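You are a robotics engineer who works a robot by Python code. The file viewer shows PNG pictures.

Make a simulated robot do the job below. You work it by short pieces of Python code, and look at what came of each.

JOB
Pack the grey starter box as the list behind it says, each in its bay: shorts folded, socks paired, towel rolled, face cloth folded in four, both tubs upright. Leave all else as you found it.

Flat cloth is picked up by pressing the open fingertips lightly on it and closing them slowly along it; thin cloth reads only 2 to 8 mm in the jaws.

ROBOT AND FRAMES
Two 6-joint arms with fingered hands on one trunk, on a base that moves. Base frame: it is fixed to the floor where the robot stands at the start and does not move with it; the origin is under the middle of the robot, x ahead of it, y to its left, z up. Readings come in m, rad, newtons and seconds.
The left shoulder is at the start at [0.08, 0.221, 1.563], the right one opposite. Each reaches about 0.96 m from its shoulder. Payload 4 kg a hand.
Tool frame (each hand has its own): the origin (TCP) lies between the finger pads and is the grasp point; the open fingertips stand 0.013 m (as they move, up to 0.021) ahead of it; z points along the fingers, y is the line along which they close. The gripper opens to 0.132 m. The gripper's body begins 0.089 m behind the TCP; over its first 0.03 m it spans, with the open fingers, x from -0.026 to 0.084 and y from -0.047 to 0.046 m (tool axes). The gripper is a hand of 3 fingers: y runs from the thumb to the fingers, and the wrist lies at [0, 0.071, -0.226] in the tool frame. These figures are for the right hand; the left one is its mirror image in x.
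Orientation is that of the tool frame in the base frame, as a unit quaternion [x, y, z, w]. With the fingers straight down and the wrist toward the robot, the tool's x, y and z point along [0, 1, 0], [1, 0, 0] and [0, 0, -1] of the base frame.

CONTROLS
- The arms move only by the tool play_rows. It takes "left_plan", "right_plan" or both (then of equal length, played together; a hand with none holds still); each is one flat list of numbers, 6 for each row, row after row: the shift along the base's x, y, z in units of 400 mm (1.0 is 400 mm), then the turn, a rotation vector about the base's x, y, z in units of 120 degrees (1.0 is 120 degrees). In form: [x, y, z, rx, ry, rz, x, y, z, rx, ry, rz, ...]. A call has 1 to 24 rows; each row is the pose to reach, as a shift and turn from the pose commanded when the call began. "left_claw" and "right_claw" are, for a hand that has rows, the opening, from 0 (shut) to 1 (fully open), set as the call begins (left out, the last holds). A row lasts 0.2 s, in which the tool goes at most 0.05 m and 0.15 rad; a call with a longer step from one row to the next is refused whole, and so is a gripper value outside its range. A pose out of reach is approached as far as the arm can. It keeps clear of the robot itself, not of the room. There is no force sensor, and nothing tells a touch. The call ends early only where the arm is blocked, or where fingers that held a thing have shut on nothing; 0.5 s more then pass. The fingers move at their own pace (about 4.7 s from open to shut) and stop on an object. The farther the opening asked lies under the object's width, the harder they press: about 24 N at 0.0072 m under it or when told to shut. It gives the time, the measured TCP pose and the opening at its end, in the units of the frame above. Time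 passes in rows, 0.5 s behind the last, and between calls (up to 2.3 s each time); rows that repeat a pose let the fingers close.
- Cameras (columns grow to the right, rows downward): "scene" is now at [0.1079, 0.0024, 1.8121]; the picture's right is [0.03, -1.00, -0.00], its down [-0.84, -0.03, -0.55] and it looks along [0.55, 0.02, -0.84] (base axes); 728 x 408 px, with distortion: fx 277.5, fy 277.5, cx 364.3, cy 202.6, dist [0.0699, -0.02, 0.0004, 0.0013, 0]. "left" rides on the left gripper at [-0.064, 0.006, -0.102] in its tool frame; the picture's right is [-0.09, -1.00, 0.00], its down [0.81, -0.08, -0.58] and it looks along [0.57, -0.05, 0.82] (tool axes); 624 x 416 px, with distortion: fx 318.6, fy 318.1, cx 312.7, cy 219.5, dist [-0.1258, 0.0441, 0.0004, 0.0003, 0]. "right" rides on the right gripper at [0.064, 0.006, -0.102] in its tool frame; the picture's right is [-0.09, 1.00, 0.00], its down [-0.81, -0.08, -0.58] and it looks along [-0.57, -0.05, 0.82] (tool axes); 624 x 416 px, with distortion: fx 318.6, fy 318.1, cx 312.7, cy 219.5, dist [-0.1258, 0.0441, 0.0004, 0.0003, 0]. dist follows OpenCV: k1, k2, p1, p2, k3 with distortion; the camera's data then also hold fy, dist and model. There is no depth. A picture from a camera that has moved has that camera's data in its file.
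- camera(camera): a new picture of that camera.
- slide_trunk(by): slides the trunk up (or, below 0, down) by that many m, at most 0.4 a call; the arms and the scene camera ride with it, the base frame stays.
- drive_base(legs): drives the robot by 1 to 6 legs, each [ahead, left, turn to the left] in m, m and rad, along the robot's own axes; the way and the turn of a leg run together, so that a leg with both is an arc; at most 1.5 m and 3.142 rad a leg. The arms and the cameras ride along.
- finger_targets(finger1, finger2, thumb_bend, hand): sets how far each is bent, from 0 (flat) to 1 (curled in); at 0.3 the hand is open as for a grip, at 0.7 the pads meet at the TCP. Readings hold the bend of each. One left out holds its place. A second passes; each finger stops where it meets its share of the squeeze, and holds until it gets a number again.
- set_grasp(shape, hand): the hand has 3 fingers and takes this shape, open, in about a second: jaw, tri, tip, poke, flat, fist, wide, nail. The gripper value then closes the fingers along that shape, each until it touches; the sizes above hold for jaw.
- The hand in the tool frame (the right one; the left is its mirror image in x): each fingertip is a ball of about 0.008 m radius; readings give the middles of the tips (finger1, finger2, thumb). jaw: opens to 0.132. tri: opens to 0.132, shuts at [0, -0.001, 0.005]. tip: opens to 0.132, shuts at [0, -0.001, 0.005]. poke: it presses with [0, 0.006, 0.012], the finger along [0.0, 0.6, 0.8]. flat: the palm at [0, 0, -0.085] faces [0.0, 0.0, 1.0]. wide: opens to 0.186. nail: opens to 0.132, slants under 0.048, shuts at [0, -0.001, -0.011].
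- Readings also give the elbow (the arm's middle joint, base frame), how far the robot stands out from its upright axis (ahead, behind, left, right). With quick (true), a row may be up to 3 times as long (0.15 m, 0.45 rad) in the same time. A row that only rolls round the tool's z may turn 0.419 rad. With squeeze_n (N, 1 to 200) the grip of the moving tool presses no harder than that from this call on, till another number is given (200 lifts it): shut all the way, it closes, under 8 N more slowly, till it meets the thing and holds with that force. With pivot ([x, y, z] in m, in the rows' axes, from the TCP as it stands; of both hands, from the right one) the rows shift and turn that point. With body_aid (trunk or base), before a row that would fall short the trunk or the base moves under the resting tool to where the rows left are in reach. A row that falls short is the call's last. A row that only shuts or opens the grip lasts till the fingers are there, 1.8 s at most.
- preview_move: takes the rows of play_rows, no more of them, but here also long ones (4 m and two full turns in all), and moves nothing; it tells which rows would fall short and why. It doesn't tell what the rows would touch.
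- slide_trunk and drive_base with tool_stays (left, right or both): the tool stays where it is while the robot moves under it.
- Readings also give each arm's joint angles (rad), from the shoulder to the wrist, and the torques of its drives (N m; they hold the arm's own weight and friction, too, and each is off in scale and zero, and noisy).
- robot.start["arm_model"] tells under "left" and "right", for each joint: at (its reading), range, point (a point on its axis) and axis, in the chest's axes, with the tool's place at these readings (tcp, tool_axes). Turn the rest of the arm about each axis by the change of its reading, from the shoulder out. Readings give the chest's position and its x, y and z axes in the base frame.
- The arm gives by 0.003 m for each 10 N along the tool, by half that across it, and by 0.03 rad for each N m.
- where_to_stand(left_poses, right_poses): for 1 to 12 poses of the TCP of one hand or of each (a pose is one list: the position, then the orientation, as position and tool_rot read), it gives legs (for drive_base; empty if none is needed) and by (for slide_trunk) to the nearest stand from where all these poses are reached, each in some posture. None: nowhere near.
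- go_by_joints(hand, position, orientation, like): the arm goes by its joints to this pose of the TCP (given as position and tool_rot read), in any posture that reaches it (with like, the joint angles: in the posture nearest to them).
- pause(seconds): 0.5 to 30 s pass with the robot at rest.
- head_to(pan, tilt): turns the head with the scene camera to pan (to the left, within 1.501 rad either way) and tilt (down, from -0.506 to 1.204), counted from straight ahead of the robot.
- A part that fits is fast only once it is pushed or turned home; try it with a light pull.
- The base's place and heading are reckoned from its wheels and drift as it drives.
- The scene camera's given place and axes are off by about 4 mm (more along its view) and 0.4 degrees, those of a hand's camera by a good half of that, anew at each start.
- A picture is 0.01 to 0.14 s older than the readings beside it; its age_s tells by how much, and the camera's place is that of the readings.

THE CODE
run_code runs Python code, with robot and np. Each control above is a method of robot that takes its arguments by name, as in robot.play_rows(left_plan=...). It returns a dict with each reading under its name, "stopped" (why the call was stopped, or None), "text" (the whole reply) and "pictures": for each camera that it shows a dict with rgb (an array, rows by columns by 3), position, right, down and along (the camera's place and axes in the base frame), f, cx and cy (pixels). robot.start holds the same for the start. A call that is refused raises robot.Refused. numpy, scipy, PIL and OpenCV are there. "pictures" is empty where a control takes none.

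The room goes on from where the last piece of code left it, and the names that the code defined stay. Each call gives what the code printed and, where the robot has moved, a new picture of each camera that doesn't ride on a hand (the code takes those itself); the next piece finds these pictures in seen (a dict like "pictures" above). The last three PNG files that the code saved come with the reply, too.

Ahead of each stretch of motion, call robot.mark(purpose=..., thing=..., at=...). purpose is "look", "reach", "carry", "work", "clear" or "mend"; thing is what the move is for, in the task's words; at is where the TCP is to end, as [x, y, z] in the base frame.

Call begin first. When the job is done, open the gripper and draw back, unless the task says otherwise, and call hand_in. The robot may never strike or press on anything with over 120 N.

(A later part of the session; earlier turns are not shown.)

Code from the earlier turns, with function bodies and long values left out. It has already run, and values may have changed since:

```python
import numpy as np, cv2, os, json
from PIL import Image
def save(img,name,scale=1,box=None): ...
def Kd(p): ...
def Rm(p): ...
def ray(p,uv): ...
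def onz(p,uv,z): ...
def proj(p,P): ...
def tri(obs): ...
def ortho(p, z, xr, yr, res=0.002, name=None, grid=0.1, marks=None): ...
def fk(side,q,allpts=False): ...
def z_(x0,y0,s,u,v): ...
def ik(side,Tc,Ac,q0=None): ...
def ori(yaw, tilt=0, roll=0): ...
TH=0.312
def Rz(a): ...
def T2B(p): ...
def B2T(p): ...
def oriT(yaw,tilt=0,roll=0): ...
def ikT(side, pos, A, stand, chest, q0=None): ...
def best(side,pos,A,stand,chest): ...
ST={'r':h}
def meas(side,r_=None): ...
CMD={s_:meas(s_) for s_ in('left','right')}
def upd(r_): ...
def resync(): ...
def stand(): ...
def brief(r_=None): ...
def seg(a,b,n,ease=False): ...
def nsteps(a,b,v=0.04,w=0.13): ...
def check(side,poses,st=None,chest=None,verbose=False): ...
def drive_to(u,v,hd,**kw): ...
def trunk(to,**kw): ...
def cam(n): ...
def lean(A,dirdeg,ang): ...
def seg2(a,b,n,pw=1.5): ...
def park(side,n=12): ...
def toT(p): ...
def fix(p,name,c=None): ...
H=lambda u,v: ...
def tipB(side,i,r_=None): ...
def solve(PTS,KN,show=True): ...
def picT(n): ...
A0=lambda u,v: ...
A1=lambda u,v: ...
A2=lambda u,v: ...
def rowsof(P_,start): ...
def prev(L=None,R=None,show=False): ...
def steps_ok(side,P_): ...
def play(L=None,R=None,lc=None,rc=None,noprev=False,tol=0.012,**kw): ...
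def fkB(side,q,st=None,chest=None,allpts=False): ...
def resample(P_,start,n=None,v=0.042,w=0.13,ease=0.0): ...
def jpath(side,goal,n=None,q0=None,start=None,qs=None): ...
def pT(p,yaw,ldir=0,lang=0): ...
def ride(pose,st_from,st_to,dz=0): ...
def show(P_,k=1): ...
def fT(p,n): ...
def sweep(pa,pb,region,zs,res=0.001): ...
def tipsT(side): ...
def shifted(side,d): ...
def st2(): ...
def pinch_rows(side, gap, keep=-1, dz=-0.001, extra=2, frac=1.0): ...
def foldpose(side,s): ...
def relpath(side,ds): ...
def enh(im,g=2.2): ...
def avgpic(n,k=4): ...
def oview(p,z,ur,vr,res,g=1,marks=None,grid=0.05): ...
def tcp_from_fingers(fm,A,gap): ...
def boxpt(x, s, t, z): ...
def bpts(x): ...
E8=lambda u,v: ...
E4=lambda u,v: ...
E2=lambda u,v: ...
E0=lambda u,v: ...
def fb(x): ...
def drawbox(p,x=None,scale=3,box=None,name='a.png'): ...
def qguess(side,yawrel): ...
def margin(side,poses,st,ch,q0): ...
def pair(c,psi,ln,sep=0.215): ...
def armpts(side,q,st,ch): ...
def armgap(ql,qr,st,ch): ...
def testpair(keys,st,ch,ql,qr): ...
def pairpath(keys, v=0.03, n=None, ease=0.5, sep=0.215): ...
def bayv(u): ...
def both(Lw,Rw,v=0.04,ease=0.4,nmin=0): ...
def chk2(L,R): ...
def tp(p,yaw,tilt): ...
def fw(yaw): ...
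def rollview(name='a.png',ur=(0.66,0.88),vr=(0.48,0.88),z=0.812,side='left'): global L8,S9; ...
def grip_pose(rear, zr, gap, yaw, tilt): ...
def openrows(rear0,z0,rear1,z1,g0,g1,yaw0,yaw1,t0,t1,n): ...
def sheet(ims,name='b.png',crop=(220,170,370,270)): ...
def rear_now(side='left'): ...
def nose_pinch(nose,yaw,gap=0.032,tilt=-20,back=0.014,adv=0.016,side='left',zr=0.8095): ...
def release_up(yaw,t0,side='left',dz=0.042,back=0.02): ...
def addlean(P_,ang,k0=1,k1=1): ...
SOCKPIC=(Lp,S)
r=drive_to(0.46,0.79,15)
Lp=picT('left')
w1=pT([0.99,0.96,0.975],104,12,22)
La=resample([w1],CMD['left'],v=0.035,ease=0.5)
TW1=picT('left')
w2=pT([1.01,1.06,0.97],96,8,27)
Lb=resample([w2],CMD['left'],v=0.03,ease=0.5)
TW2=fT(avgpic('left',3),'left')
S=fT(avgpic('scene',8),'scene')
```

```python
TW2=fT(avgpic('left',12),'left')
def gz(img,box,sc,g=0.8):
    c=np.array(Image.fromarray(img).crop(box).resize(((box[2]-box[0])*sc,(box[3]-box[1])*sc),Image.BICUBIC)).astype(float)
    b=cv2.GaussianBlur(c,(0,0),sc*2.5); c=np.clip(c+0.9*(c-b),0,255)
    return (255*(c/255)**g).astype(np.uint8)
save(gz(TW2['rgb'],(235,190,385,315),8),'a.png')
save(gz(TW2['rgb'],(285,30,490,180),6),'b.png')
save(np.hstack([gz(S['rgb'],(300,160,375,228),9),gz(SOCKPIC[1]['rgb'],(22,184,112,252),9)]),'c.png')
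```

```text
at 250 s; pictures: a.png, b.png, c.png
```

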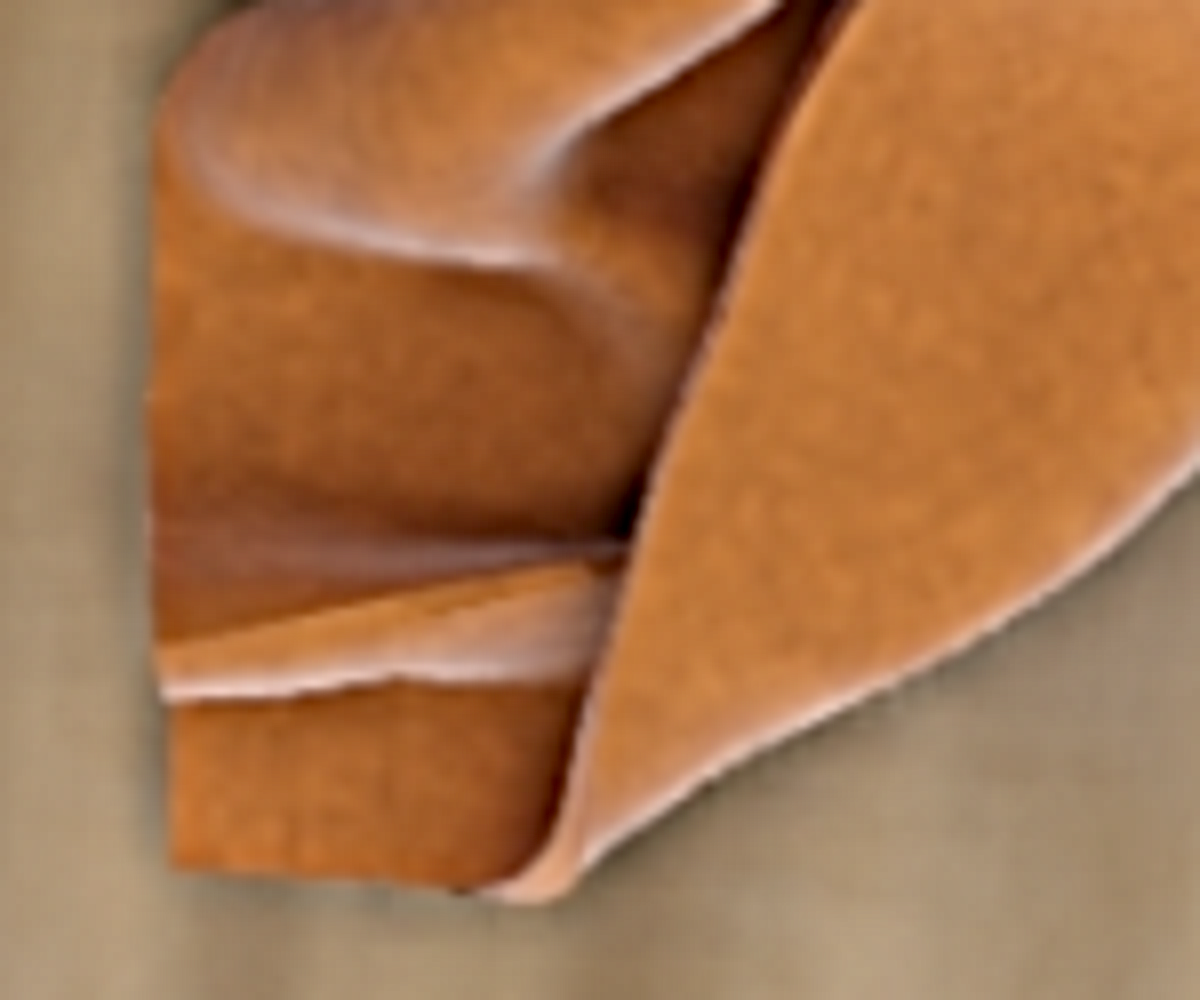

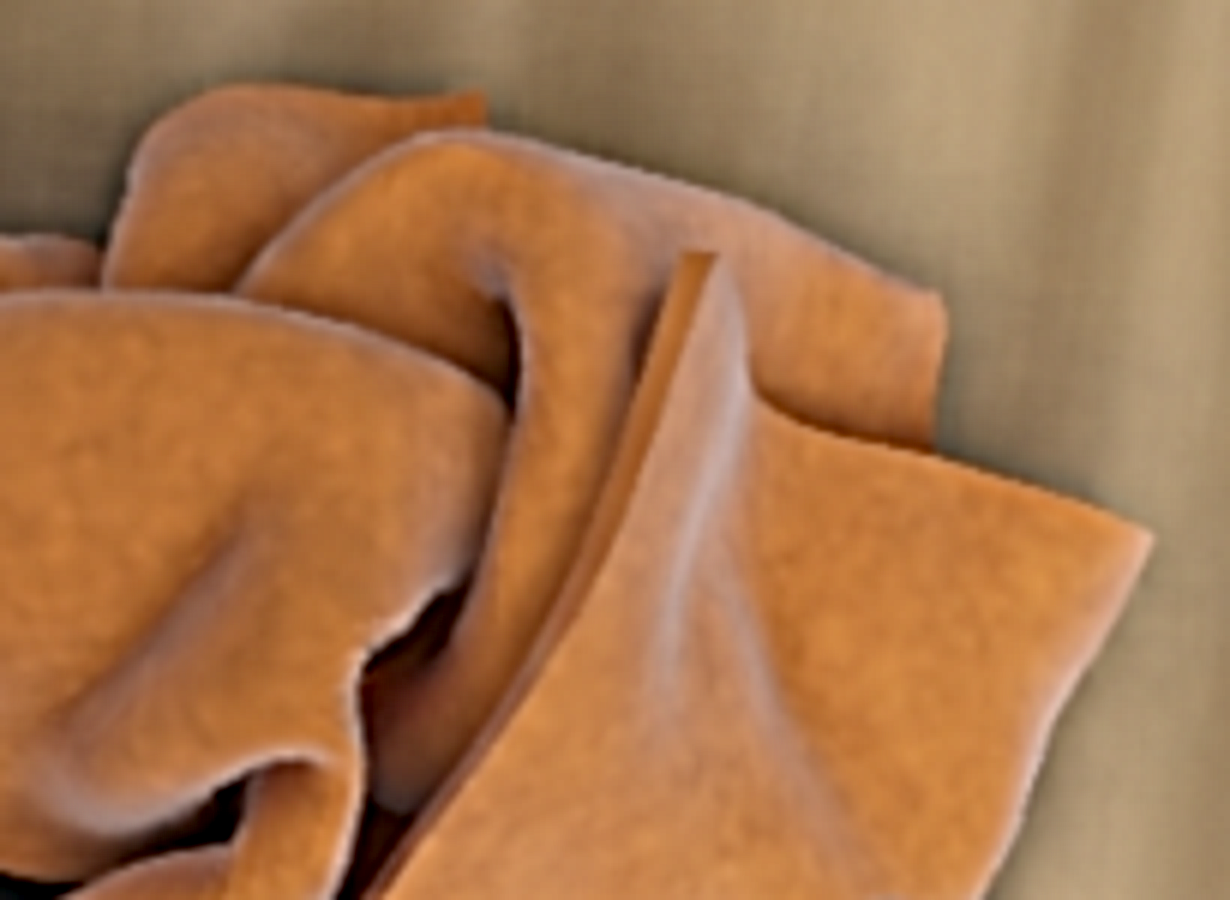

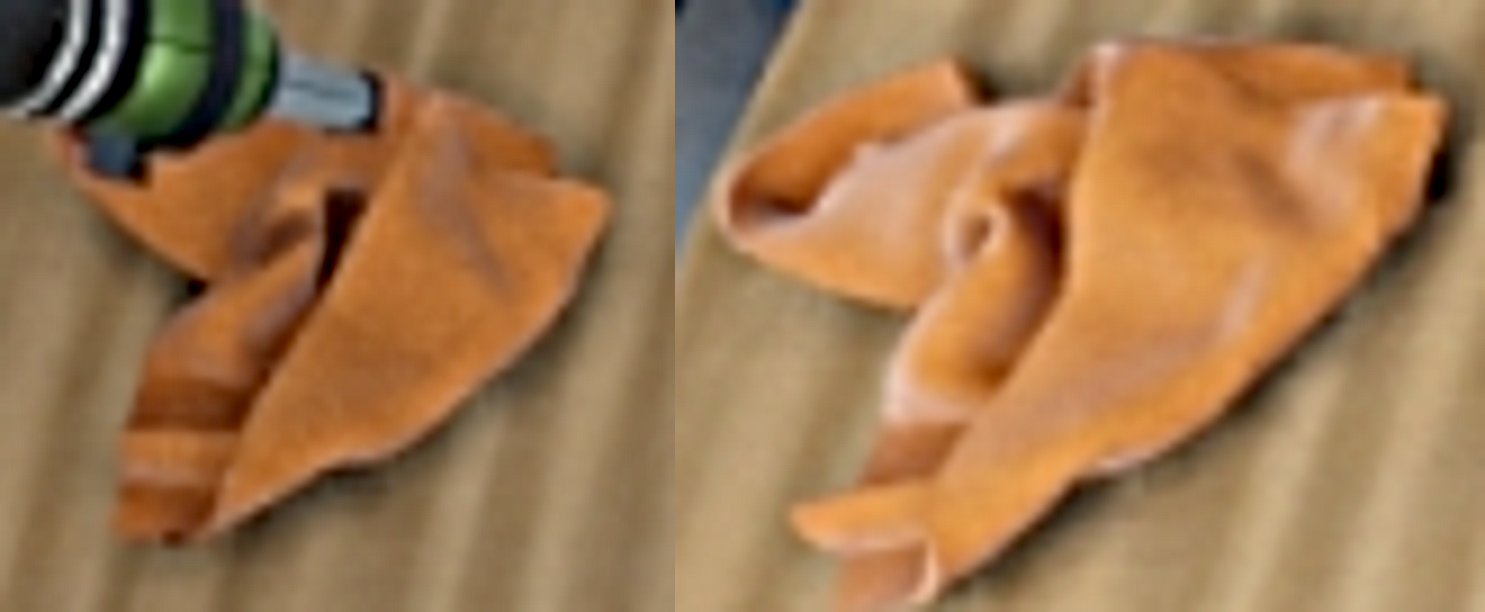

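```python
for nm,a,b in [('C',(757,122),(953,237)),('D2',(703,30),(884,160)),('pleat nose',(428,150),(672,313)),('ridge',(445,122),(688,278))]:
    X,e=tri([(TW1,np.array(a)/2-0.5),(TW2,np.array(b)/2-0.5)]); print(nm,np.round(X,3),e)
# with scene
for nm,a,b in [('P1',(428/9+300,88/9+160),(803,145)),('B',(116/9+300,537/9+160),(513,597)),('pleat tip',(124/9+300,432/9+160),(510,551)),('C',(609/9+300,197/9+160),(953,237))]:
    X,e=tri([(S,np.array(a)-0.5),(TW2,np.array(b)/2-0.5)]); print(nm,np.round(X,3),e)
S2=SOCKPIC[1]
for nm,a,b in [('P1',((1105-675)/9+22,45/9+184),(803,145)),('pleat tip',((790-675)/9+22,517/9+184),(510,551)),('C',((1445-675)/9+22,100/9+184),(953,237)),('A',((955-675)/9+22,60/9+184),(528,65))]:
    X,e=tri([(S2,np.array(a)-0.5),(TW2,np.array(b)/2-0.5)]); print(nm,np.round(X,3),e)
for z in (0.804,0.83,0.85,0.87): print(z,np.round(onz(TW2,np.array([803,145])/2-0.5,z),3),np.round(onz(TW2,np.array([513,597])/2-0.5,z),3),np.round(onz(TW2,np.array([510,551])/2-0.5,z),3))
print(TW2['position'],TW1['position'])
```

```text
C [1.093 0.933 0.822] [array([ 0.4, -0.8]), array([-0.4,  0.8])]
D2 [1.122 0.965 0.81 ] [array([-0.1,  0.3]), array([ 0.1, -0.3])]
pleat nose [1.036 1.046 0.848] [array([-0. ,  0.1]), array([ 0. , -0.1])]
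ridge [1.049 1.043 0.848] [array([ 0.6, -1.7]), array([-0.5,  1.6])]
P1 [1.102 1.013 0.861] [array([-0.2,  0.2]), array([ 1. , -1.1])]
B [0.898 1.088 0.803] [array([-0.4, -0. ]), array([ 1.6, -0.2])]
pleat tip [0.931 1.09  0.834] [array([-0.2, -0. ]), array([ 1. , -0.1])]
C [1.094 0.932 0.821] [array([-0.1,  0.2]), array([ 0.7, -0.7])]
P1 [1.098 1.016 0.87 ] [array([ 0. , -0.1]), array([-0.2,  0.4])]
pleat tip [0.93  1.091 0.831] [array([-0.2,  0.1]), array([ 0.5, -0.5])]
C [1.094 0.932 0.822] [array([-0. ,  0.1]), array([ 0.3, -0.5])]
A [1.124 1.118 0.825] [array([-0. ,  0.1]), array([ 0.1, -0.3])]
0.804 [1.122 1.    0.804] [0.898 1.089 0.804] [0.92  1.094 0.804]
0.83 [1.113 1.006 0.83 ] [0.909 1.087 0.83 ] [0.929 1.091 0.83 ]
0.85 [1.105 1.011 0.85 ] [0.918 1.086 0.85 ] [0.936 1.09  0.85 ]
0.87 [1.098 1.016 0.87 ] [0.926 1.084 0.87 ] [0.943 1.088 0.87 ]
[1.02  1.067 1.085] [1.009 0.973 1.09 ]
at 250 s; pictures: none, as the robot has not moved
```

```python
def tumble_ok(x,y,psi,sep,ch,t0=-15):
    st=(0,0,0); f=-np.array([np.cos(np.radians(psi)),np.sin(np.radians(psi)),0])
    keys=[(np.array([x,y,0.817]),psi,t0),(np.array([x,y,0.875])+f*0.04,psi,15),(np.array([x,y,0.835])+f*0.1,psi,48)]
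    P=[pair(*k,sep=sep) for k in keys]
    ql0=qguess('left',psi) ; qr0=qguess('right',psi); qr0[6]=np.radians(psi)*(-1 if False else 1)*RS; qr0[4]=0
    ml,ql=margin('left',[p[0] for p in P],st,ch,ql0); mr,qr=margin('right',[p[1] for p in P],st,ch,qr0)
    return min(ml,mr),min(armgap(a,b,st,ch) for a,b in zip(ql,qr)),ql,qr
RS=-1
import time; t=time.time()
for ch in (1.5,1.58):
  for psi in (0,-30,30,-50,50):
    s=''
    for x in (0.35,0.4,0.45,0.5,0.55,0.6):
        m,g,ql,qr=tumble_ok(x,0,psi,0.21,ch); s+=' %5.2f/%5.2f'%(m,g)
    print(ch,psi,s)
print(time.time()-t)
```

```text
1.5 0  -0.60/ 0.02 -0.36/ 0.02 -0.13/ 0.03 -0.11/ 0.04 -0.34/ 0.04 -0.59/ 0.04
1.5 -30  -0.31/ 0.04 -0.19/ 0.04 -0.17/ 0.03 -0.37/ 0.04 -0.62/ 0.04 -0.88/ 0.04
1.5 30  -0.31/ 0.04 -0.19/ 0.04 -0.17/ 0.03 -0.37/ 0.04 -0.62/ 0.04 -0.88/ 0.04
1.5 -50  -0.17/ 0.02 -0.02/ 0.02 -0.24/ 0.02 -0.47/ 0.02 -0.72/ 0.02 -0.98/ 0.03
1.5 50  -0.17/ 0.02 -0.02/ 0.02 -0.24/ 0.02 -0.47/ 0.02 -0.72/ 0.02 -0.98/ 0.03
1.58 0   0.05/ 0.04 -0.03/ 0.04 -0.24/ 0.04 -0.46/ 0.04 -0.69/ 0.04 -0.94/ 0.04
1.58 -30  -0.08/ 0.04 -0.28/ 0.04 -0.49/ 0.04 -0.72/ 0.04 -0.96/ 0.04 -1.22/ 0.04
1.58 30  -0.08/ 0.04 -0.28/ 0.04 -0.49/ 0.04 -0.72/ 0.04 -0.96/ 0.04 -1.22/ 0.04
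1.58 -50  -0.19/ 0.04 -0.39/ 0.04 -0.60/ 0.04 -0.83/ 0.04 -1.07/ 0.04 -1.33/ 0.03
1.58 50  -0.19/ 0.04 -0.39/ 0.04 -0.60/ 0.04 -0.83/ 0.04 -1.07/ 0.04 -1.33/ 0.03
3.3625683784484863
at 250 s; pictures: none, as the robot has not moved
```

```python
def win(psi,tilt,z,sep,ch,xs=np.arange(0.25,0.85,0.025),y=0):
    s=''
    for x in xs:
        l_,r_=pair([x,y,z],psi,tilt,sep)
        a=np.radians(psi)
        q0l=np.array([-0.2,0.4,0,1.0,0,-1.5,a if psi<150 else a-2*np.pi+0.3]); q0r=np.array([0.2,0.4,0,1.0,0,-1.5,-a if psi<150 else -a+0.3])
        best=[]
        for side,p_,q0 in(('left',l_,q0l),('right',r_,q0r)):
            ms=[]
            for j7 in (q0[6],-q0[6]):
                qq=q0.copy(); qq[6]=np.clip(j7,-2.9,2.9); m,q=margin(side,[p_],(0,0,0),ch,qq); ms.append((m,q[0]))
            best.append(max(ms,key=lambda t:t[0]))
        m=min(b[0] for b in best); g=armgap(best[0][1],best[1][1],(0,0,0),ch)
        s+=('#' if m>0.08 else '+' if m>0.01 else '.') if g>0.012 else 'x'
    return s
print(' '*26+''.join('%-4.1f'%x for x in np.arange(0.25,0.85,0.1)), '(0.25+0.025k)')
for ch in (1.42,1.5,1.58):
    for psi,sep in((0,0.21),(180,0.16)):
        for tilt in ((-10,0,10,20,45) if psi==0 else (-45,-20,0,20,35)):
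            print('%4.2f psi %3d tilt %3d    '%(ch,psi,tilt),win(psi,tilt,0.83,sep,ch))
```

```text
0.2 0.3 0.4 0.5 0.6 0.7  (0.25+0.025k)
1.42 psi   0 tilt -10     ........................
1.42 psi   0 tilt   0     ........................
1.42 psi   0 tilt  10     ................#.......
1.42 psi   0 tilt  20     ++............++###.....
1.42 psi   0 tilt  45     ######################..
1.42 psi 180 tilt -45     xxxxxxxxxxxxxxxxxxxxxxxx
1.42 psi 180 tilt -20     xxxxxxxxxxxxxxxxxxxxxxxx
1.42 psi 180 tilt   0     xxxxxxxxxxxxxxxxxxxxxxxx
1.42 psi 180 tilt  20     xxxxxxxxxxxxxxxxxxxxxxxx
1.42 psi 180 tilt  35     xxxxxxxxxxxxxxxxxxxxxxxx
1.50 psi   0 tilt -10     ........................
1.50 psi   0 tilt   0     ...........+#...........
1.50 psi   0 tilt  10     #+++.....+++###.........
1.50 psi   0 tilt  20     #################.......
1.50 psi   0 tilt  45     ####################....
1.50 psi 180 tilt -45     xxxxxxxxxxxxxxxxxxxxxxxx
1.50 psi 180 tilt -20     xxxxxxxxxxxxxxxxxxxxxxxx
1.50 psi 180 tilt   0     xxxxxxxxxxxxxxxxxxxxxxxx
1.50 psi 180 tilt  20     xxxxxxxxxxxxxxxxxxxxxxxx
1.50 psi 180 tilt  35     xxxxxxxxxxxxxxxxxxxxxxxx
1.58 psi   0 tilt -10     ....+++#................
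1.58 psi   0 tilt   0     ##########..............
1.58 psi   0 tilt  10     ############............
1.58 psi   0 tilt  20     ##############..........
1.58 psi   0 tilt  45     ################+.......
1.58 psi 180 tilt -45     xxxxxxxxxxxxxxxxxxxxxxxx
1.58 psi 180 tilt -20     xxxxxxxxxxxxxxxxxxxxxxxx
1.58 psi 180 tilt   0     xxxxxxxxxxxxxxxxxxxxxxxx
1.58 psi 180 tilt  20     xxxxxxxxxxxxxxxxxxxxxxxx
1.58 psi 180 tilt  35     xxxxxxxxxxxxxxxxxxxxxxxx
at 250 s; pictures: none, as the robot has not moved
```

```python
def ori2(yaw,tilt,fl):
    # yaw: thumb->fingers; tilt toward thumb side; fl: lean about the closing axis (toward the robot for yaw +90)
    return Rz(TH)@lean(lean(ori(yaw),yaw,tilt),yaw-90,fl)
qr=np.array(ST['r']['right_joint angles']); ql=np.array(ST['r']['left_joint angles'])
for st in (stand(),(0.52,0.81,25),(0.53,0.8,14.5),(0.53,0.82,32)):
  for ch in (1.495,1.44,1.40):
    s=''
    for fl in (10,20,30,40):
        for tl in (0,-10):
            m,q=margin('right',[(T2B([1.08,1.018,0.853]),ori2(80,tl,fl))],st,ch,qr); s+=' %d/%d:%5.2f'%(fl,tl,m)
    print(np.round(st,2),ch,s)
# trace the flap's top edge: TW2 pixels, with heights from TW1 / scene silhouettes
edge2=[(612,590),(622,545),(640,480),(662,420),(697,352),(735,305),(765,255),(787,200),(803,145)]
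edge1=[(430,272),(455,225),(478,178),(505,130),(528,85),(545,45),(562,5)]
def curve_tri(Pa,ea,Pb,eb):
    eb=np.array(eb,float); d=np.r_[0,np.cumsum(np.linalg.norm(np.diff(eb,axis=0),axis=1))]; t=np.linspace(0,d[-1],400); ebd=np.c_[np.interp(t,d,eb[:,0]),np.interp(t,d,eb[:,1])]
    out=[]
    for a in ea:
        zs=np.linspace(0.80,0.89,181); X=np.array([onz(Pa,np.array(a),z) for z in zs]); uv=proj(Pb,X)
        D=np.linalg.norm(uv[:,None]-ebd[None],axis=2).min(1); k=D.argmin(); out.append(np.r_[X[k],D[k]])
    return np.array(out)
print(np.round(curve_tri(TW2,np.array(edge2)/2-0.5,TW1,np.array(edge1)/2-0.5),3))
save(gz(TW1['rgb'],(160,0,390,170),5),'a.png')
```

```text
[ 0.46  0.78 14.5 ] 1.495  10/0:-0.56 10/-10:-0.79 20/0:-0.48 20/-10:-0.73 30/0:-0.45 30/-10:-0.70 40/0:-0.47 40/-10:-0.71
[ 0.46  0.78 14.5 ] 1.44  10/0:-0.36 10/-10:-0.60 20/0:-0.28 20/-10:-0.53 30/0:-0.24 30/-10:-0.49 40/0:-0.24 40/-10:-0.50
[ 0.46  0.78 14.5 ] 1.4  10/0:-0.23 10/-10:-0.47 20/0:-0.15 20/-10:-0.40 30/0:-0.10 30/-10:-0.36 40/0:-0.10 40/-10:-0.35
[ 0.52  0.81 25.  ] 1.495  10/0: 0.08 10/-10:-0.20 20/0: 0.13 20/-10:-0.15 30/0: 0.13 30/-10:-0.15 40/0: 0.10 40/-10:-0.18
[ 0.52  0.81 25.  ] 1.44  10/0: 0.00 10/-10:-0.02 20/0: 0.02 20/-10: 0.02 30/0: 0.05 30/-10: 0.03 40/0: 0.08 40/-10: 0.06
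[ 0.52  0.81 25.  ] 1.4  10/0:-0.28 10/-10:-0.13 20/0:-0.21 20/-10:-0.18 30/0:-0.12 30/-10:-0.20 40/0:-0.03 40/-10:-0.18
[ 0.53  0.8  14.5 ] 1.495  10/0:-0.20 10/-10:-0.44 20/0:-0.14 20/-10:-0.39 30/0:-0.13 30/-10:-0.38 40/0:-0.16 40/-10:-0.41
[ 0.53  0.8  14.5 ] 1.44  10/0:-0.01 10/-10:-0.25 20/0: 0.10 20/-10:-0.19 30/0: 0.12 30/-10:-0.17 40/0: 0.10 40/-10:-0.19
[ 0.53  0.8  14.5 ] 1.4  10/0: 0.01 10/-10:-0.12 20/0: 0.01 20/-10:-0.06 30/0: 0.04 30/-10:-0.04 40/0: 0.07 40/-10:-0.05
[ 0.53  0.82 32.  ] 1.495  10/0: 0.08 10/-10: 0.05 20/0: 0.10 20/-10: 0.08 30/0: 0.13 30/-10: 0.09 40/0: 0.15 40/-10: 0.05
[ 0.53  0.82 32.  ] 1.44  10/0:-0.21 10/-10:-0.22 20/0:-0.13 20/-10:-0.26 30/0:-0.05 30/-10:-0.25 40/0: 0.01 40/-10:-0.20
[ 0.53  0.82 32.  ] 1.4  10/0:-0.45 10/-10:-0.36 20/0:-0.34 20/-10:-0.57 30/0:-0.24 30/-10:-0.49 40/0:-0.16 40/-10:-0.42
[[ 0.924  1.047  0.84  88.718]
 [ 0.941  1.046  0.832 65.67 ]
 [ 0.968  1.043  0.824 31.629]
 [ 0.994  1.039  0.824  0.153]
 [ 1.024  1.031  0.83   0.099]
 [ 1.044  1.023  0.848  0.142]
 [ 1.062  1.018  0.856  0.13 ]
 [ 1.082  1.015  0.86   0.153]
 [ 1.103  1.013  0.858 12.248]]
at 250 s; pictures: a.png
```

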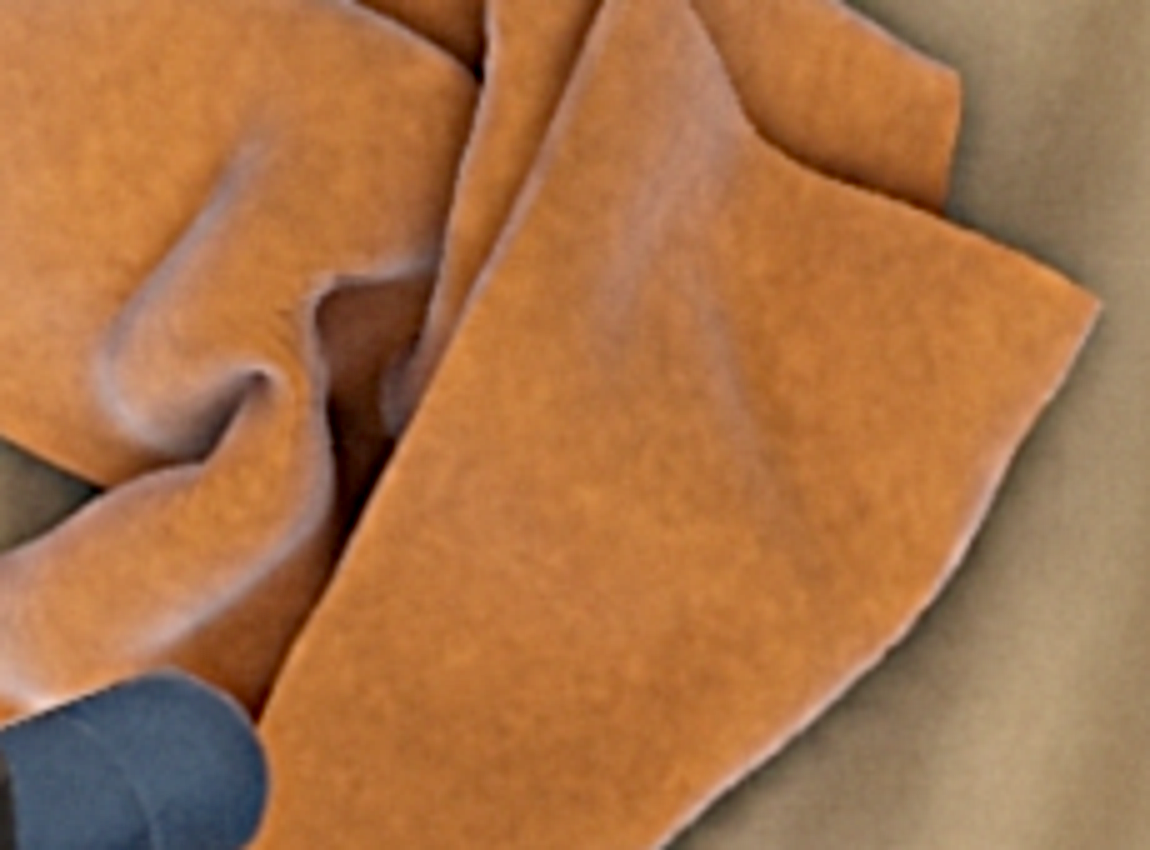

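```python
robot.mark(purpose="reach",thing="orange towel",at=[float(x) for x in T2B([1.08,1.016,0.852])])
r=drive_to(0.52,0.808,27); print(r['stopped'])
Lp=picT('left'); resync(); brief(); S=fT(avgpic('scene',8),'scene'); TW3=fT(avgpic('left',4),'left')
save(TW3['rgb'],'a.png',2)
save(np.hstack([oview(S,0.81,(0.86,1.2),(0.89,1.22),0.0005,1.0),oview(TW3,0.81,(0.86,1.2),(0.89,1.22),0.0005,1.0)]),'b.png')
```

```text
None
t 255.0 stopped None stand [ 0.519  0.807 26.643] chest 1.4946
  left T [1.001 1.195 0.97 ] err [0. 0. 0.] rot 0.0 gap 0.0748 q [-0.03  0.13  0.    1.68  0.72 -1.46  1.34]
  right T [1.101 0.652 0.959] err [0. 0. 0.] rot 0.0 gap 0.0546 q [ 0.32 -0.18  0.    2.01 -0.62 -1.51 -1.29]
at 255 s; pictures: scene, a.png, b.png
```

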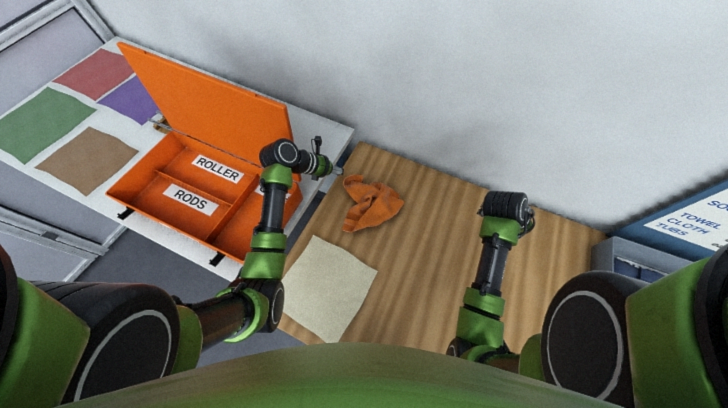

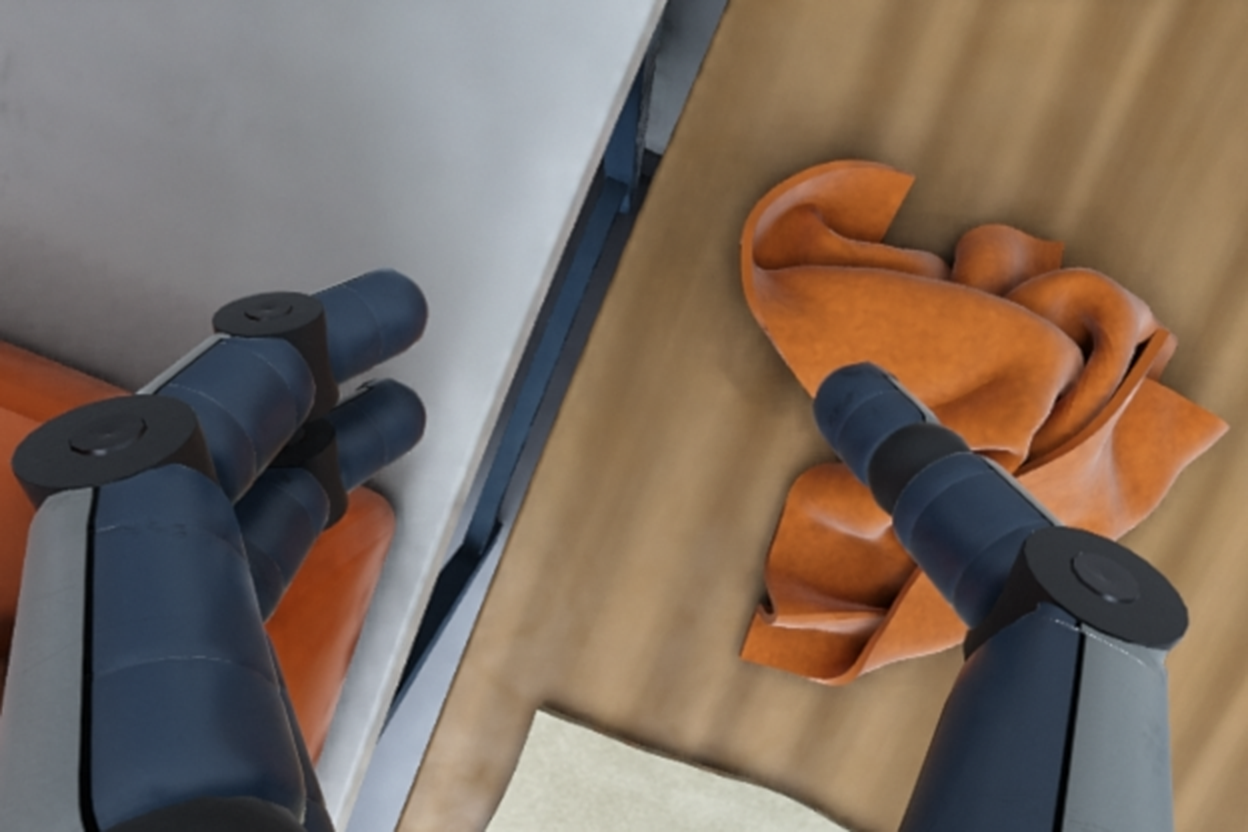

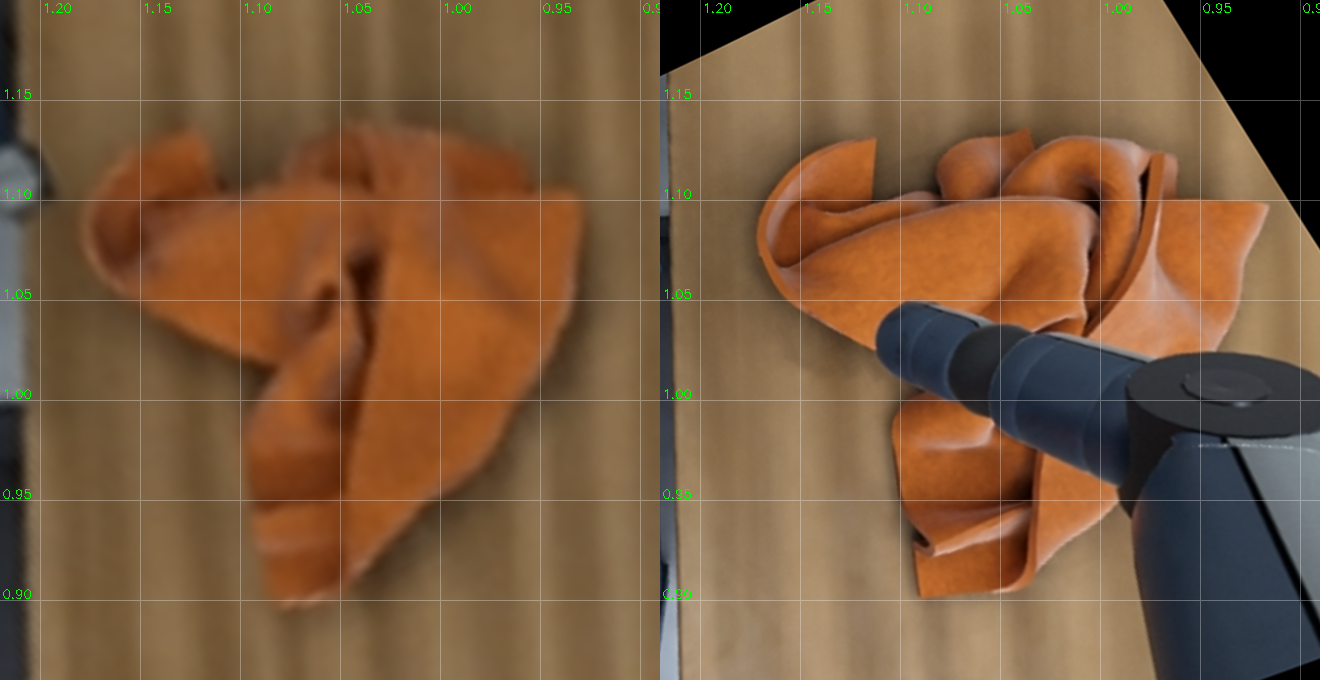

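```python
save(gz(TW3['rgb'],(480,110,624,260),7),'a.png')
for nm,a,b in [('P1 right',(807,146),(1174,335)),('P1 left',(796,145),(1160,331)),('C',(953,237),(1228,427)),('A',(528,65),(914,177)),('D1',(731,92),(1062,242)),('B',(513,597),(741,656)),('arch dimple',(737,150),(1088,325))]:
    X,e=tri([(TW2,np.array(a)/2-0.5),(TW3,np.array(b)/2-0.5)]); print(nm,np.round(X,3),e)
# dense plane sweep on the two views
def sweep(Pa,Pb,ur,vr,res=0.001,zs=np.arange(0.798,0.885,0.002),k=7):
    cost=[]
    for z in zs:
        a=ortho(Pa,z,ur,vr,res,grid=0).astype(np.float32); b=ortho(Pb,z,ur,vr,res,grid=0).astype(np.float32)
        a=np.log(a.mean(2)+10); b=np.log(b.mean(2)+10)
        a-=cv2.GaussianBlur(a,(0,0),4); b-=cv2.GaussianBlur(b,(0,0),4)
        f=lambda x:cv2.GaussianBlur(x,(0,0),k/2)
        cost.append(f(a*b)/np.sqrt(f(a*a)*f(b*b)+1e-7))
    cost=np.array(cost); return zs[cost.argmax(0)],cost.max(0)
Z,Cc=sweep(TW2,TW3,(1.02,1.15),(0.96,1.08))
np.set_printoptions(linewidth=220)
print('v:',np.round(1.08-0.001*np.arange(0,120,5),3))
for i in range(0,130,8): print('%.3f'%(1.15-i*0.001),' '.join(('%3d'%round((Z[i,j]-0.8)*1000) if Cc[i,j]>0.7 else '  .') for j in range(0,120,5)))
```

```text
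P1 right [1.1   1.013 0.866] [array([ 0.1, -0.6]), array([-0.4,  0.5])]
P1 left [1.101 1.016 0.862] [array([ 0.1, -0.3]), array([-0.2,  0.2])]
C [1.091 0.936 0.829] [array([-0. ,  0.1]), array([ 0.1, -0.1])]
A [1.123 1.118 0.827] [array([ 0. , -0.6]), array([-0.2,  0.5])]
D1 [1.137 1.035 0.807] [array([ 0.1, -0.7]), array([-0.3,  0.6])]
B [0.901 1.089 0.808] [array([ 0.1, -1.1]), array([-0.3,  1. ])]
arch dimple [1.097 1.034 0.847] [array([-0.5,  2.5]), array([ 1.4, -2. ])]
v: [1.08  1.075 1.07  1.065 1.06  1.055 1.05  1.045 1.04  1.035 1.03  1.025 1.02  1.015 1.01  1.005 1.    0.995 0.99  0.985 0.98  0.975 0.97  0.965]
1.150   .   4  -2  -2  -2  -2   .   4   4   4   4  -2   .   .   .  -2   .   6   6   .   .   .  -2   .
1.142   .   4   4   2   0   4   4   6   8   8   6   .   2   .   .   .   .   .   .   .   .   .   .   .
1.134   .  10  10   6   0  16  10  10   .   .  22   .   .   .   .   .   .   .   .   .   .   .   .   .
1.126  12  12  12  10  24  20   .   .   .  32  42  40  40  38  36  34  28  26  24  22  20   .   .  14
1.118   .  66  64  26   .   .   .  42  42  52  48  46  44  40  36  32  28  26   .   .   .   .  14  14
1.110   .   .  36  36  36   .   .  42  56  52  50  48  46   .   .   .   .   .   .   .   .   .   .  12
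1.102   .  34  36  36  36   .  46  44   .   .   .   .   .   .   .   .   .   .   .   .   .   .  18  26
1.094  34  34  34  34   .  50  54   .  48  48   .  60  60  60   .   .   .   .  48  40  38  34  30  26
1.086  36  36  36  34  54  54  54  52  50  50  50  50  60  60   .   .  24   .  48  40  38  34  28  28
1.078   .   .  68  54  54  56  56  52  52  50  50   .  26  26  26  26   .   .   .   .   .   .   .   .
1.070   .   .  50  52  52   .   .   .  50   .   .   .  60  26  26   .   .   .   .   .   .   .   .   .
1.062   .  48  50  50  52   .   .   .   .   .   .  56  56  28  28   .   .   .   .  28  28  28  28   .
1.054  46  46  48  50  50   .   .   .  72  72   .   .   .   .   .   .   .   .   .  30  28  28  26   .
1.046  46  46  46  48   .  60  58  58  74   .   .   .  56   .   .   .   .   .   .   .   .  28   .   .
1.038   .   .   .   .   .  50  52   .   .   .   .  50  52  52   .   .   .   .   .   .   .   .   .   .
1.030   .   .   .   .   .   .   .   .   .   .   .   .   .   .   .   .   .   .  58   .   .   .   .   .
1.022   .   .   .   .   .   .   .   .   .   .   .   .   .   .   .   .   .   .   .   .   .   .   .   .
at 255 s; pictures: a.png
```

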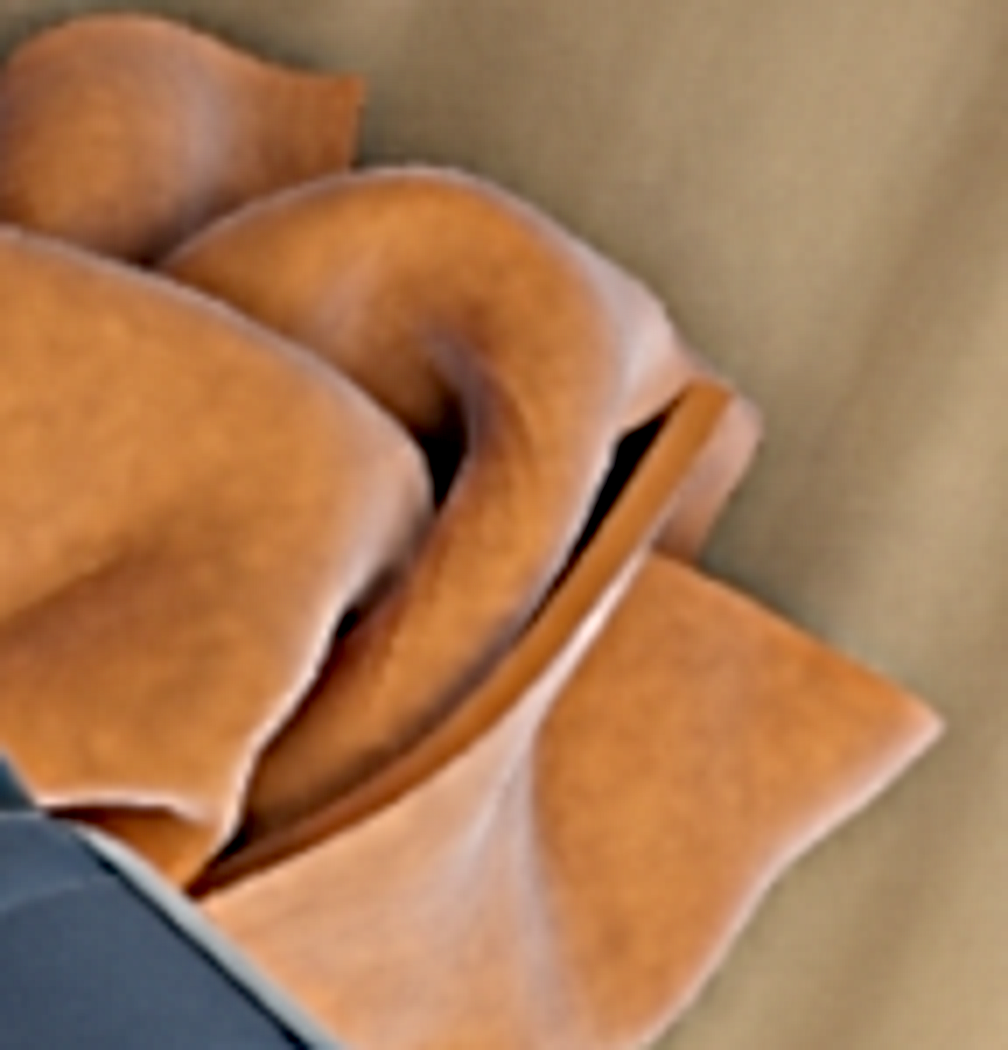

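```python
def pR(p,yaw,tilt,fl): return (T2B(p),ori2(yaw,tilt,fl))
gR=pR([1.066,1.006,0.90],82,-6,20)
wR=[pT([1.09,0.80,0.965],85,22,24),pR([1.066,0.96,0.94],83,-2,22),gR]
gL=tp([0.85,1.12,0.96],25,38)
wL=[pT([0.92,1.16,0.965],66,22,32),gL]
R_=resample(wR,CMD['right'],v=0.04,ease=0.6); L_=resample(wL,CMD['left'],n=len(R_)-2,v=0.04,ease=0.6)
chk2(L_,R_); print(prev(L_,R_))
fin=[pR([1.078,1.008,0.858],82,-6,20),pR([1.078,1.0,0.853],82,-6,20)]
chk2([L_[-1]],[R_[-1]]+fin)
ql=check('left',L_)[-1]; qr=check('right',R_+fin)[-1]; print(armgap(ql,qr,stand(),1.4946))
```

```text
left worst 0.0 jump 0.1 min [-0.31 -0.25  0.    1.7   0.01 -1.9   0.29] max [-0.03  0.12  0.    2.11  0.71 -1.49  1.31]
   right 7 [1.076 0.893 0.951] [-0.33  0.13  0.    1.64 -0.72 -2.   -0.78] 0.0065
   right 8 [1.071 0.927 0.945] [-0.4   0.2   0.    1.53 -0.73 -2.   -0.7 ] 0.0161
   right 9 [1.066 0.958 0.94 ] [-0.45  0.27  0.    1.4  -0.73 -2.   -0.63] 0.0233
   right 10 [1.066 0.979 0.923] [-0.48  0.36  0.    1.21 -0.7  -2.   -0.54] 0.0208
   right 11 [1.066 0.995 0.91 ] [-0.5   0.47  0.    1.01 -0.66 -2.   -0.47] 0.015
   right 12 [1.066 1.006 0.9  ] [-0.51  0.55  0.    0.85 -0.63 -2.   -0.4 ] 0.0076
right worst 0.0233 jump 0.2 min [-0.51 -0.18  0.    0.85 -0.73 -2.   -1.26] max [ 0.27  0.55  0.    2.01 -0.63 -1.56 -0.4 ]
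arm gap 0.046 rows 16
right hand would fall short: row 9, 10, 11, 12, 13, 14, 15, 16 (row 9: joint 5 at its end (1 is at the shoulder); short by 0.036 m and 0.052 rad; no clear posture reaches the last pose from here; it does with the base 0.0 m ahead and 0.1 to the left; it does with the tool turned by [0.14, 0.209, 0.052] rad about the base axes; with body_aid the robot looks for a place from which the rows are in reach)
left fingertips at the last pose, as now bent (base frame): [[0.501, 1.345, 0.983], [0.486, 1.363, 0.985], [0.44, 1.304, 0.928]]
right fingertips at the last pose, as now bent (base frame): [[0.691, 1.318, 0.888], [0.713, 1.323, 0.896], [0.711, 1.25, 0.9]]
False
left worst 0.0 jump 0 min [-0.31 -0.25  0.    2.11  0.01 -1.89  0.29] max [-0.31 -0.25  0.    2.11  0.01 -1.89  0.29]
   right 0 [1.066 1.006 0.9  ] [-0.51  0.55  0.    0.85 -0.63 -2.   -0.4 ] 0.0076
right worst 0.0076 jump 0.32 min [-0.51  0.55  0.    0.53 -0.63 -2.   -0.4 ] max [-0.49  0.66  0.    0.85 -0.59 -1.83 -0.29]
arm gap 0.071 rows 3
left worst 0.0 jump 0.1 min [-0.31 -0.25  0.    1.7   0.01 -1.9   0.29] max [-0.03  0.12  0.    2.11  0.71 -1.49  1.31]
   right 7 [1.076 0.893 0.951] [-0.33  0.13  0.    1.64 -0.72 -2.   -0.78] 0.0065
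   right 8 [1.071 0.927 0.945] [-0.4   0.2   0.    1.53 -0.73 -2.   -0.7 ] 0.0161
   right 9 [1.066 0.958 0.94 ] [-0.45  0.27  0.    1.4  -0.73 -2.   -0.63] 0.0233
   right 10 [1.066 0.979 0.923] [-0.48  0.36  0.    1.21 -0.7  -2.   -0.54] 0.0208
   right 11 [1.066 0.995 0.91 ] [-0.5   0.47  0.    1.01 -0.66 -2.   -0.47] 0.015
   right 12 [1.066 1.006 0.9  ] [-0.51  0.55  0.    0.85 -0.63 -2.   -0.4 ] 0.0076
right worst 0.0233 jump 0.32 min [-0.51 -0.18  0.    0.53 -0.73 -2.   -1.26] max [ 0.27  0.66  0.    2.01 -0.59 -1.56 -0.29]
0.07940983717861293
at 255 s; pictures: scene
```

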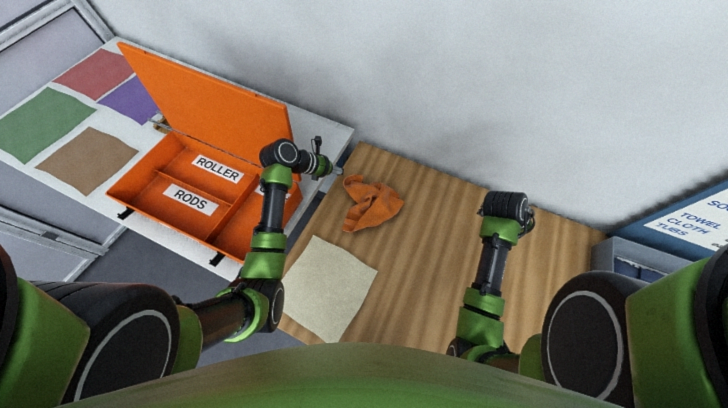

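```python
gR=pR([1.07,1.003,0.897],82,5,22)
wR=[pT([1.09,0.80,0.96],80,35,32),pR([1.07,0.955,0.93],83,17,22),gR]
R_=resample(wR,CMD['right'],v=0.04,ease=0.6); L_=resample(wL,CMD['left'],n=len(R_)-2,v=0.04,ease=0.6)
chk2(L_,R_); ok=prev(L_,R_); print(ok)
if ok:
    play(L_,R_,lc=0.045/0.132,rc=0.034/0.132); brief()
    Rp=fT(avgpic('right',4),'right'); Lp=fT(avgpic('left',4),'left')
    save(Rp['rgb'],'a.png',2); save(Lp['rgb'],'b.png',2); print(tipsT('right'))
```

```text
left worst 0.0 jump 0.1 min [-0.31 -0.25  0.    1.7   0.01 -1.9   0.29] max [-0.03  0.12  0.    2.11  0.71 -1.49  1.31]
right worst 0.0 jump 0.16 min [-0.49 -0.18  0.    1.17 -0.61 -1.93 -1.25] max [ 0.29  0.37  0.    2.01 -0.49 -1.55 -0.46]
arm gap 0.059 rows 16
True
t 259.2 stopped None stand [ 0.519  0.807 26.643] chest 1.4946
  left T [0.85  1.122 0.96 ] err [-0.5  1.6 -0.2] rot 0.1 gap 0.0456 q [-0.32 -0.24  0.    2.1   0.01 -1.89  0.29]
  right T [1.069 1.004 0.897] err [-0.9  1.4  0.4] rot 0.3 gap 0.0349 q [-0.48  0.37  0.    1.17 -0.61 -1.92 -0.47]
[array([1.063, 1.031, 0.89 ]), array([1.084, 1.028, 0.899]), array([1.068, 0.978, 0.891])]
at 259 s; pictures: scene, a.png, b.png
```

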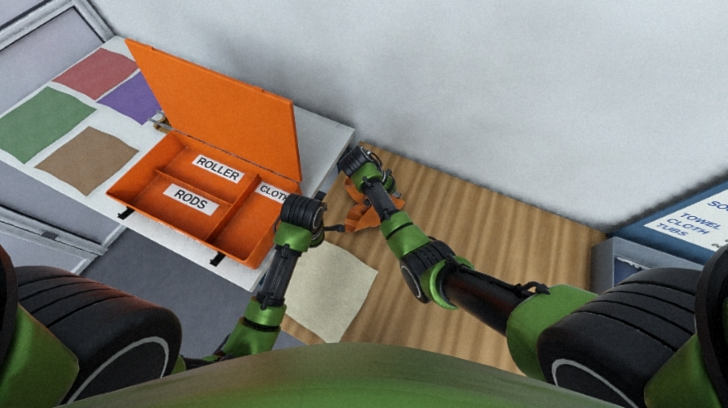

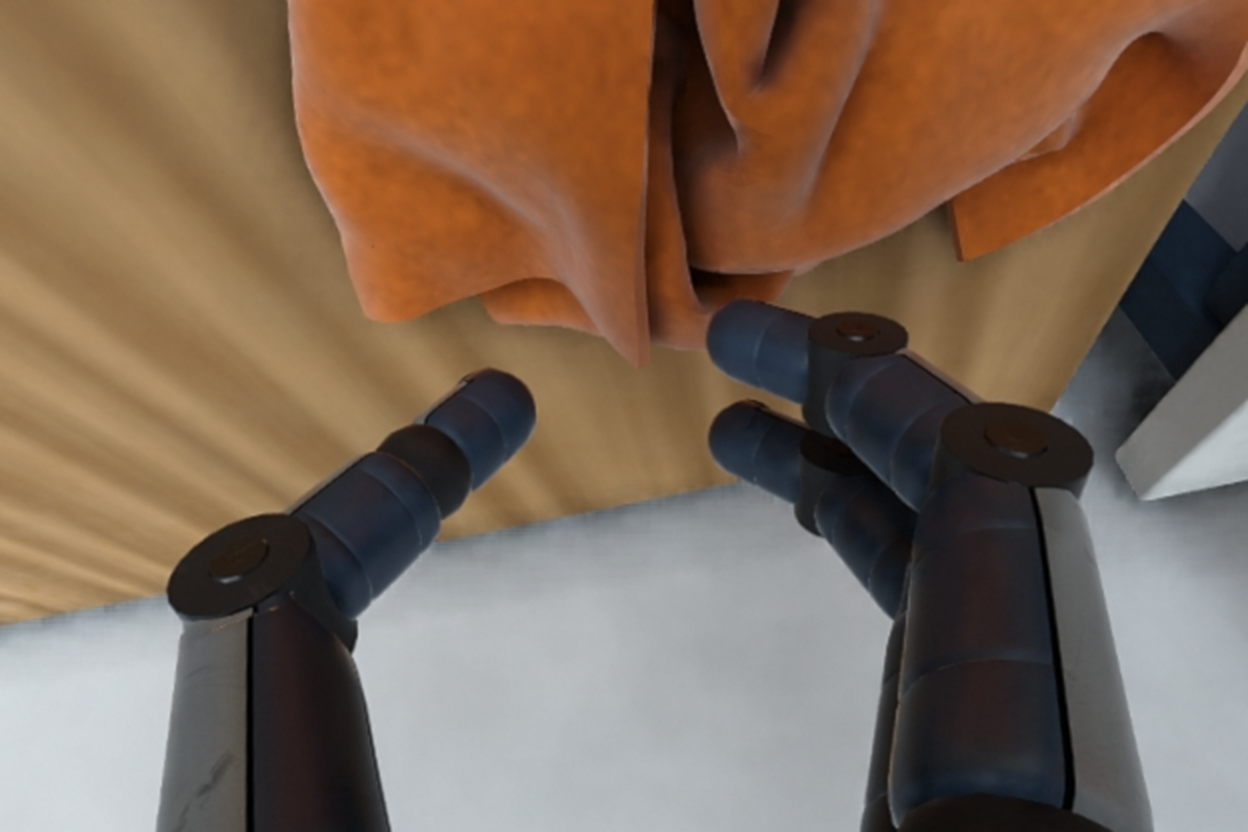

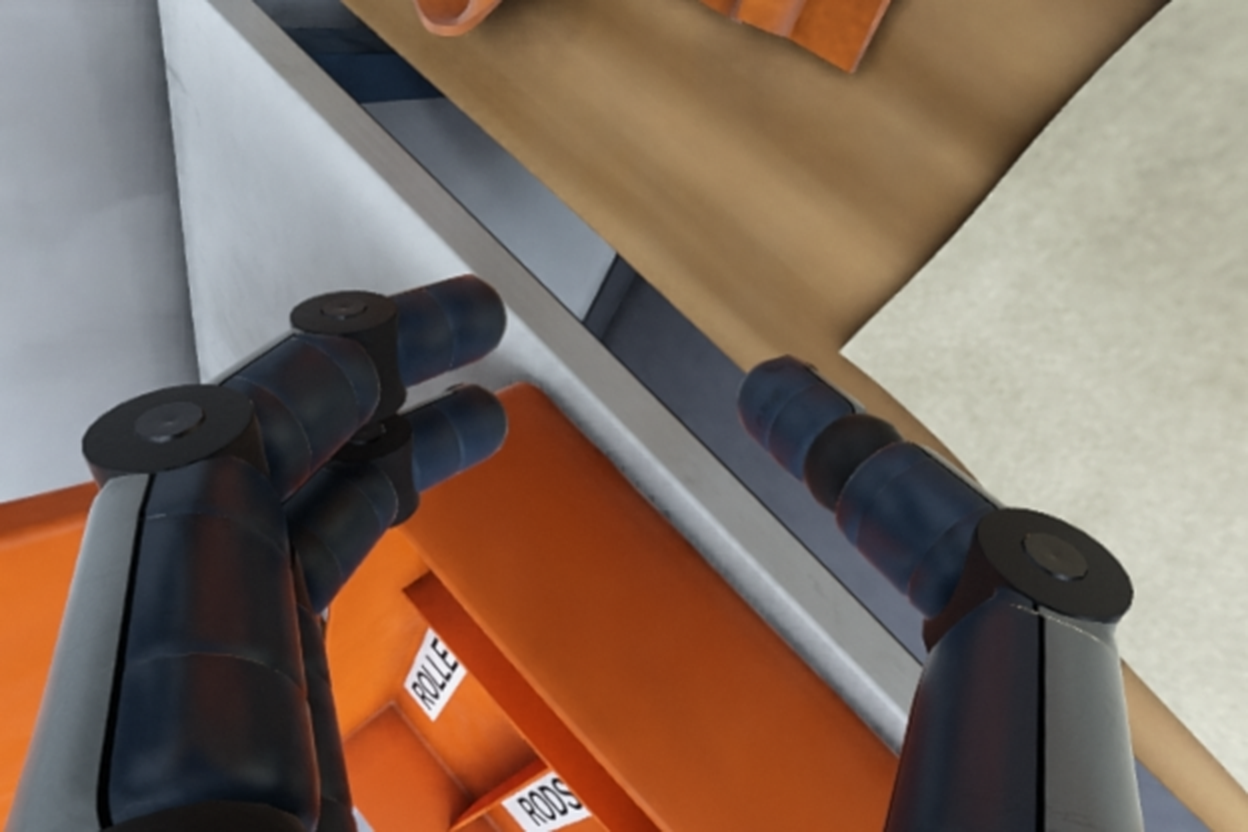

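```python
X,e=tri([(Rp,np.array([643,366])/2-0.5),(TW3,np.array([1167,333])/2-0.5)]); print(np.round(X,4),e)
eR=[(652,20),(651,80),(649,140),(646,200),(646,260),(647,320)]
e3=[(480+x/7,110+y/7) for x,y in [(190,900),(280,862),(380,808),(470,740),(550,660),(610,570),(670,480),(730,395)]]
print(np.round(curve_tri(Rp,np.array(eR)/2-0.5,TW3,np.array(e3)-0.5),3))
def pfing(f,gap,yaw,tilt,fl):
    A=ori2(yaw,tilt,fl); return (T2B(f)-A@np.array([0,gap/2+0.008,0.0058]),A)
R_=resample([pfing([1.078,1.030,0.875],0.034,83,0,21),pfing([1.079,1.029,0.858],0.034,83,-5,19)],CMD['right'],v=0.012,ease=0.5)
check('right',R_); print(prev(None,R_))
```

```text
[1.105 1.007 0.857] [array([ 1. , -2.5]), array([ 2.4, -0.5])]
[[1.028 1.025 0.832 2.341]
 [1.036 1.022 0.84  0.148]
 [1.045 1.019 0.848 0.231]
 [1.056 1.016 0.852 0.113]
 [1.07  1.013 0.856 0.231]
 [1.09  1.01  0.856 0.055]]
right worst 0.0 jump 0.15 min [-0.49  0.4   0.    0.71 -0.61 -1.92 -0.45] max [-0.49  0.58  0.    1.1  -0.6  -1.89 -0.37]
True
at 259 s; pictures: scene
```

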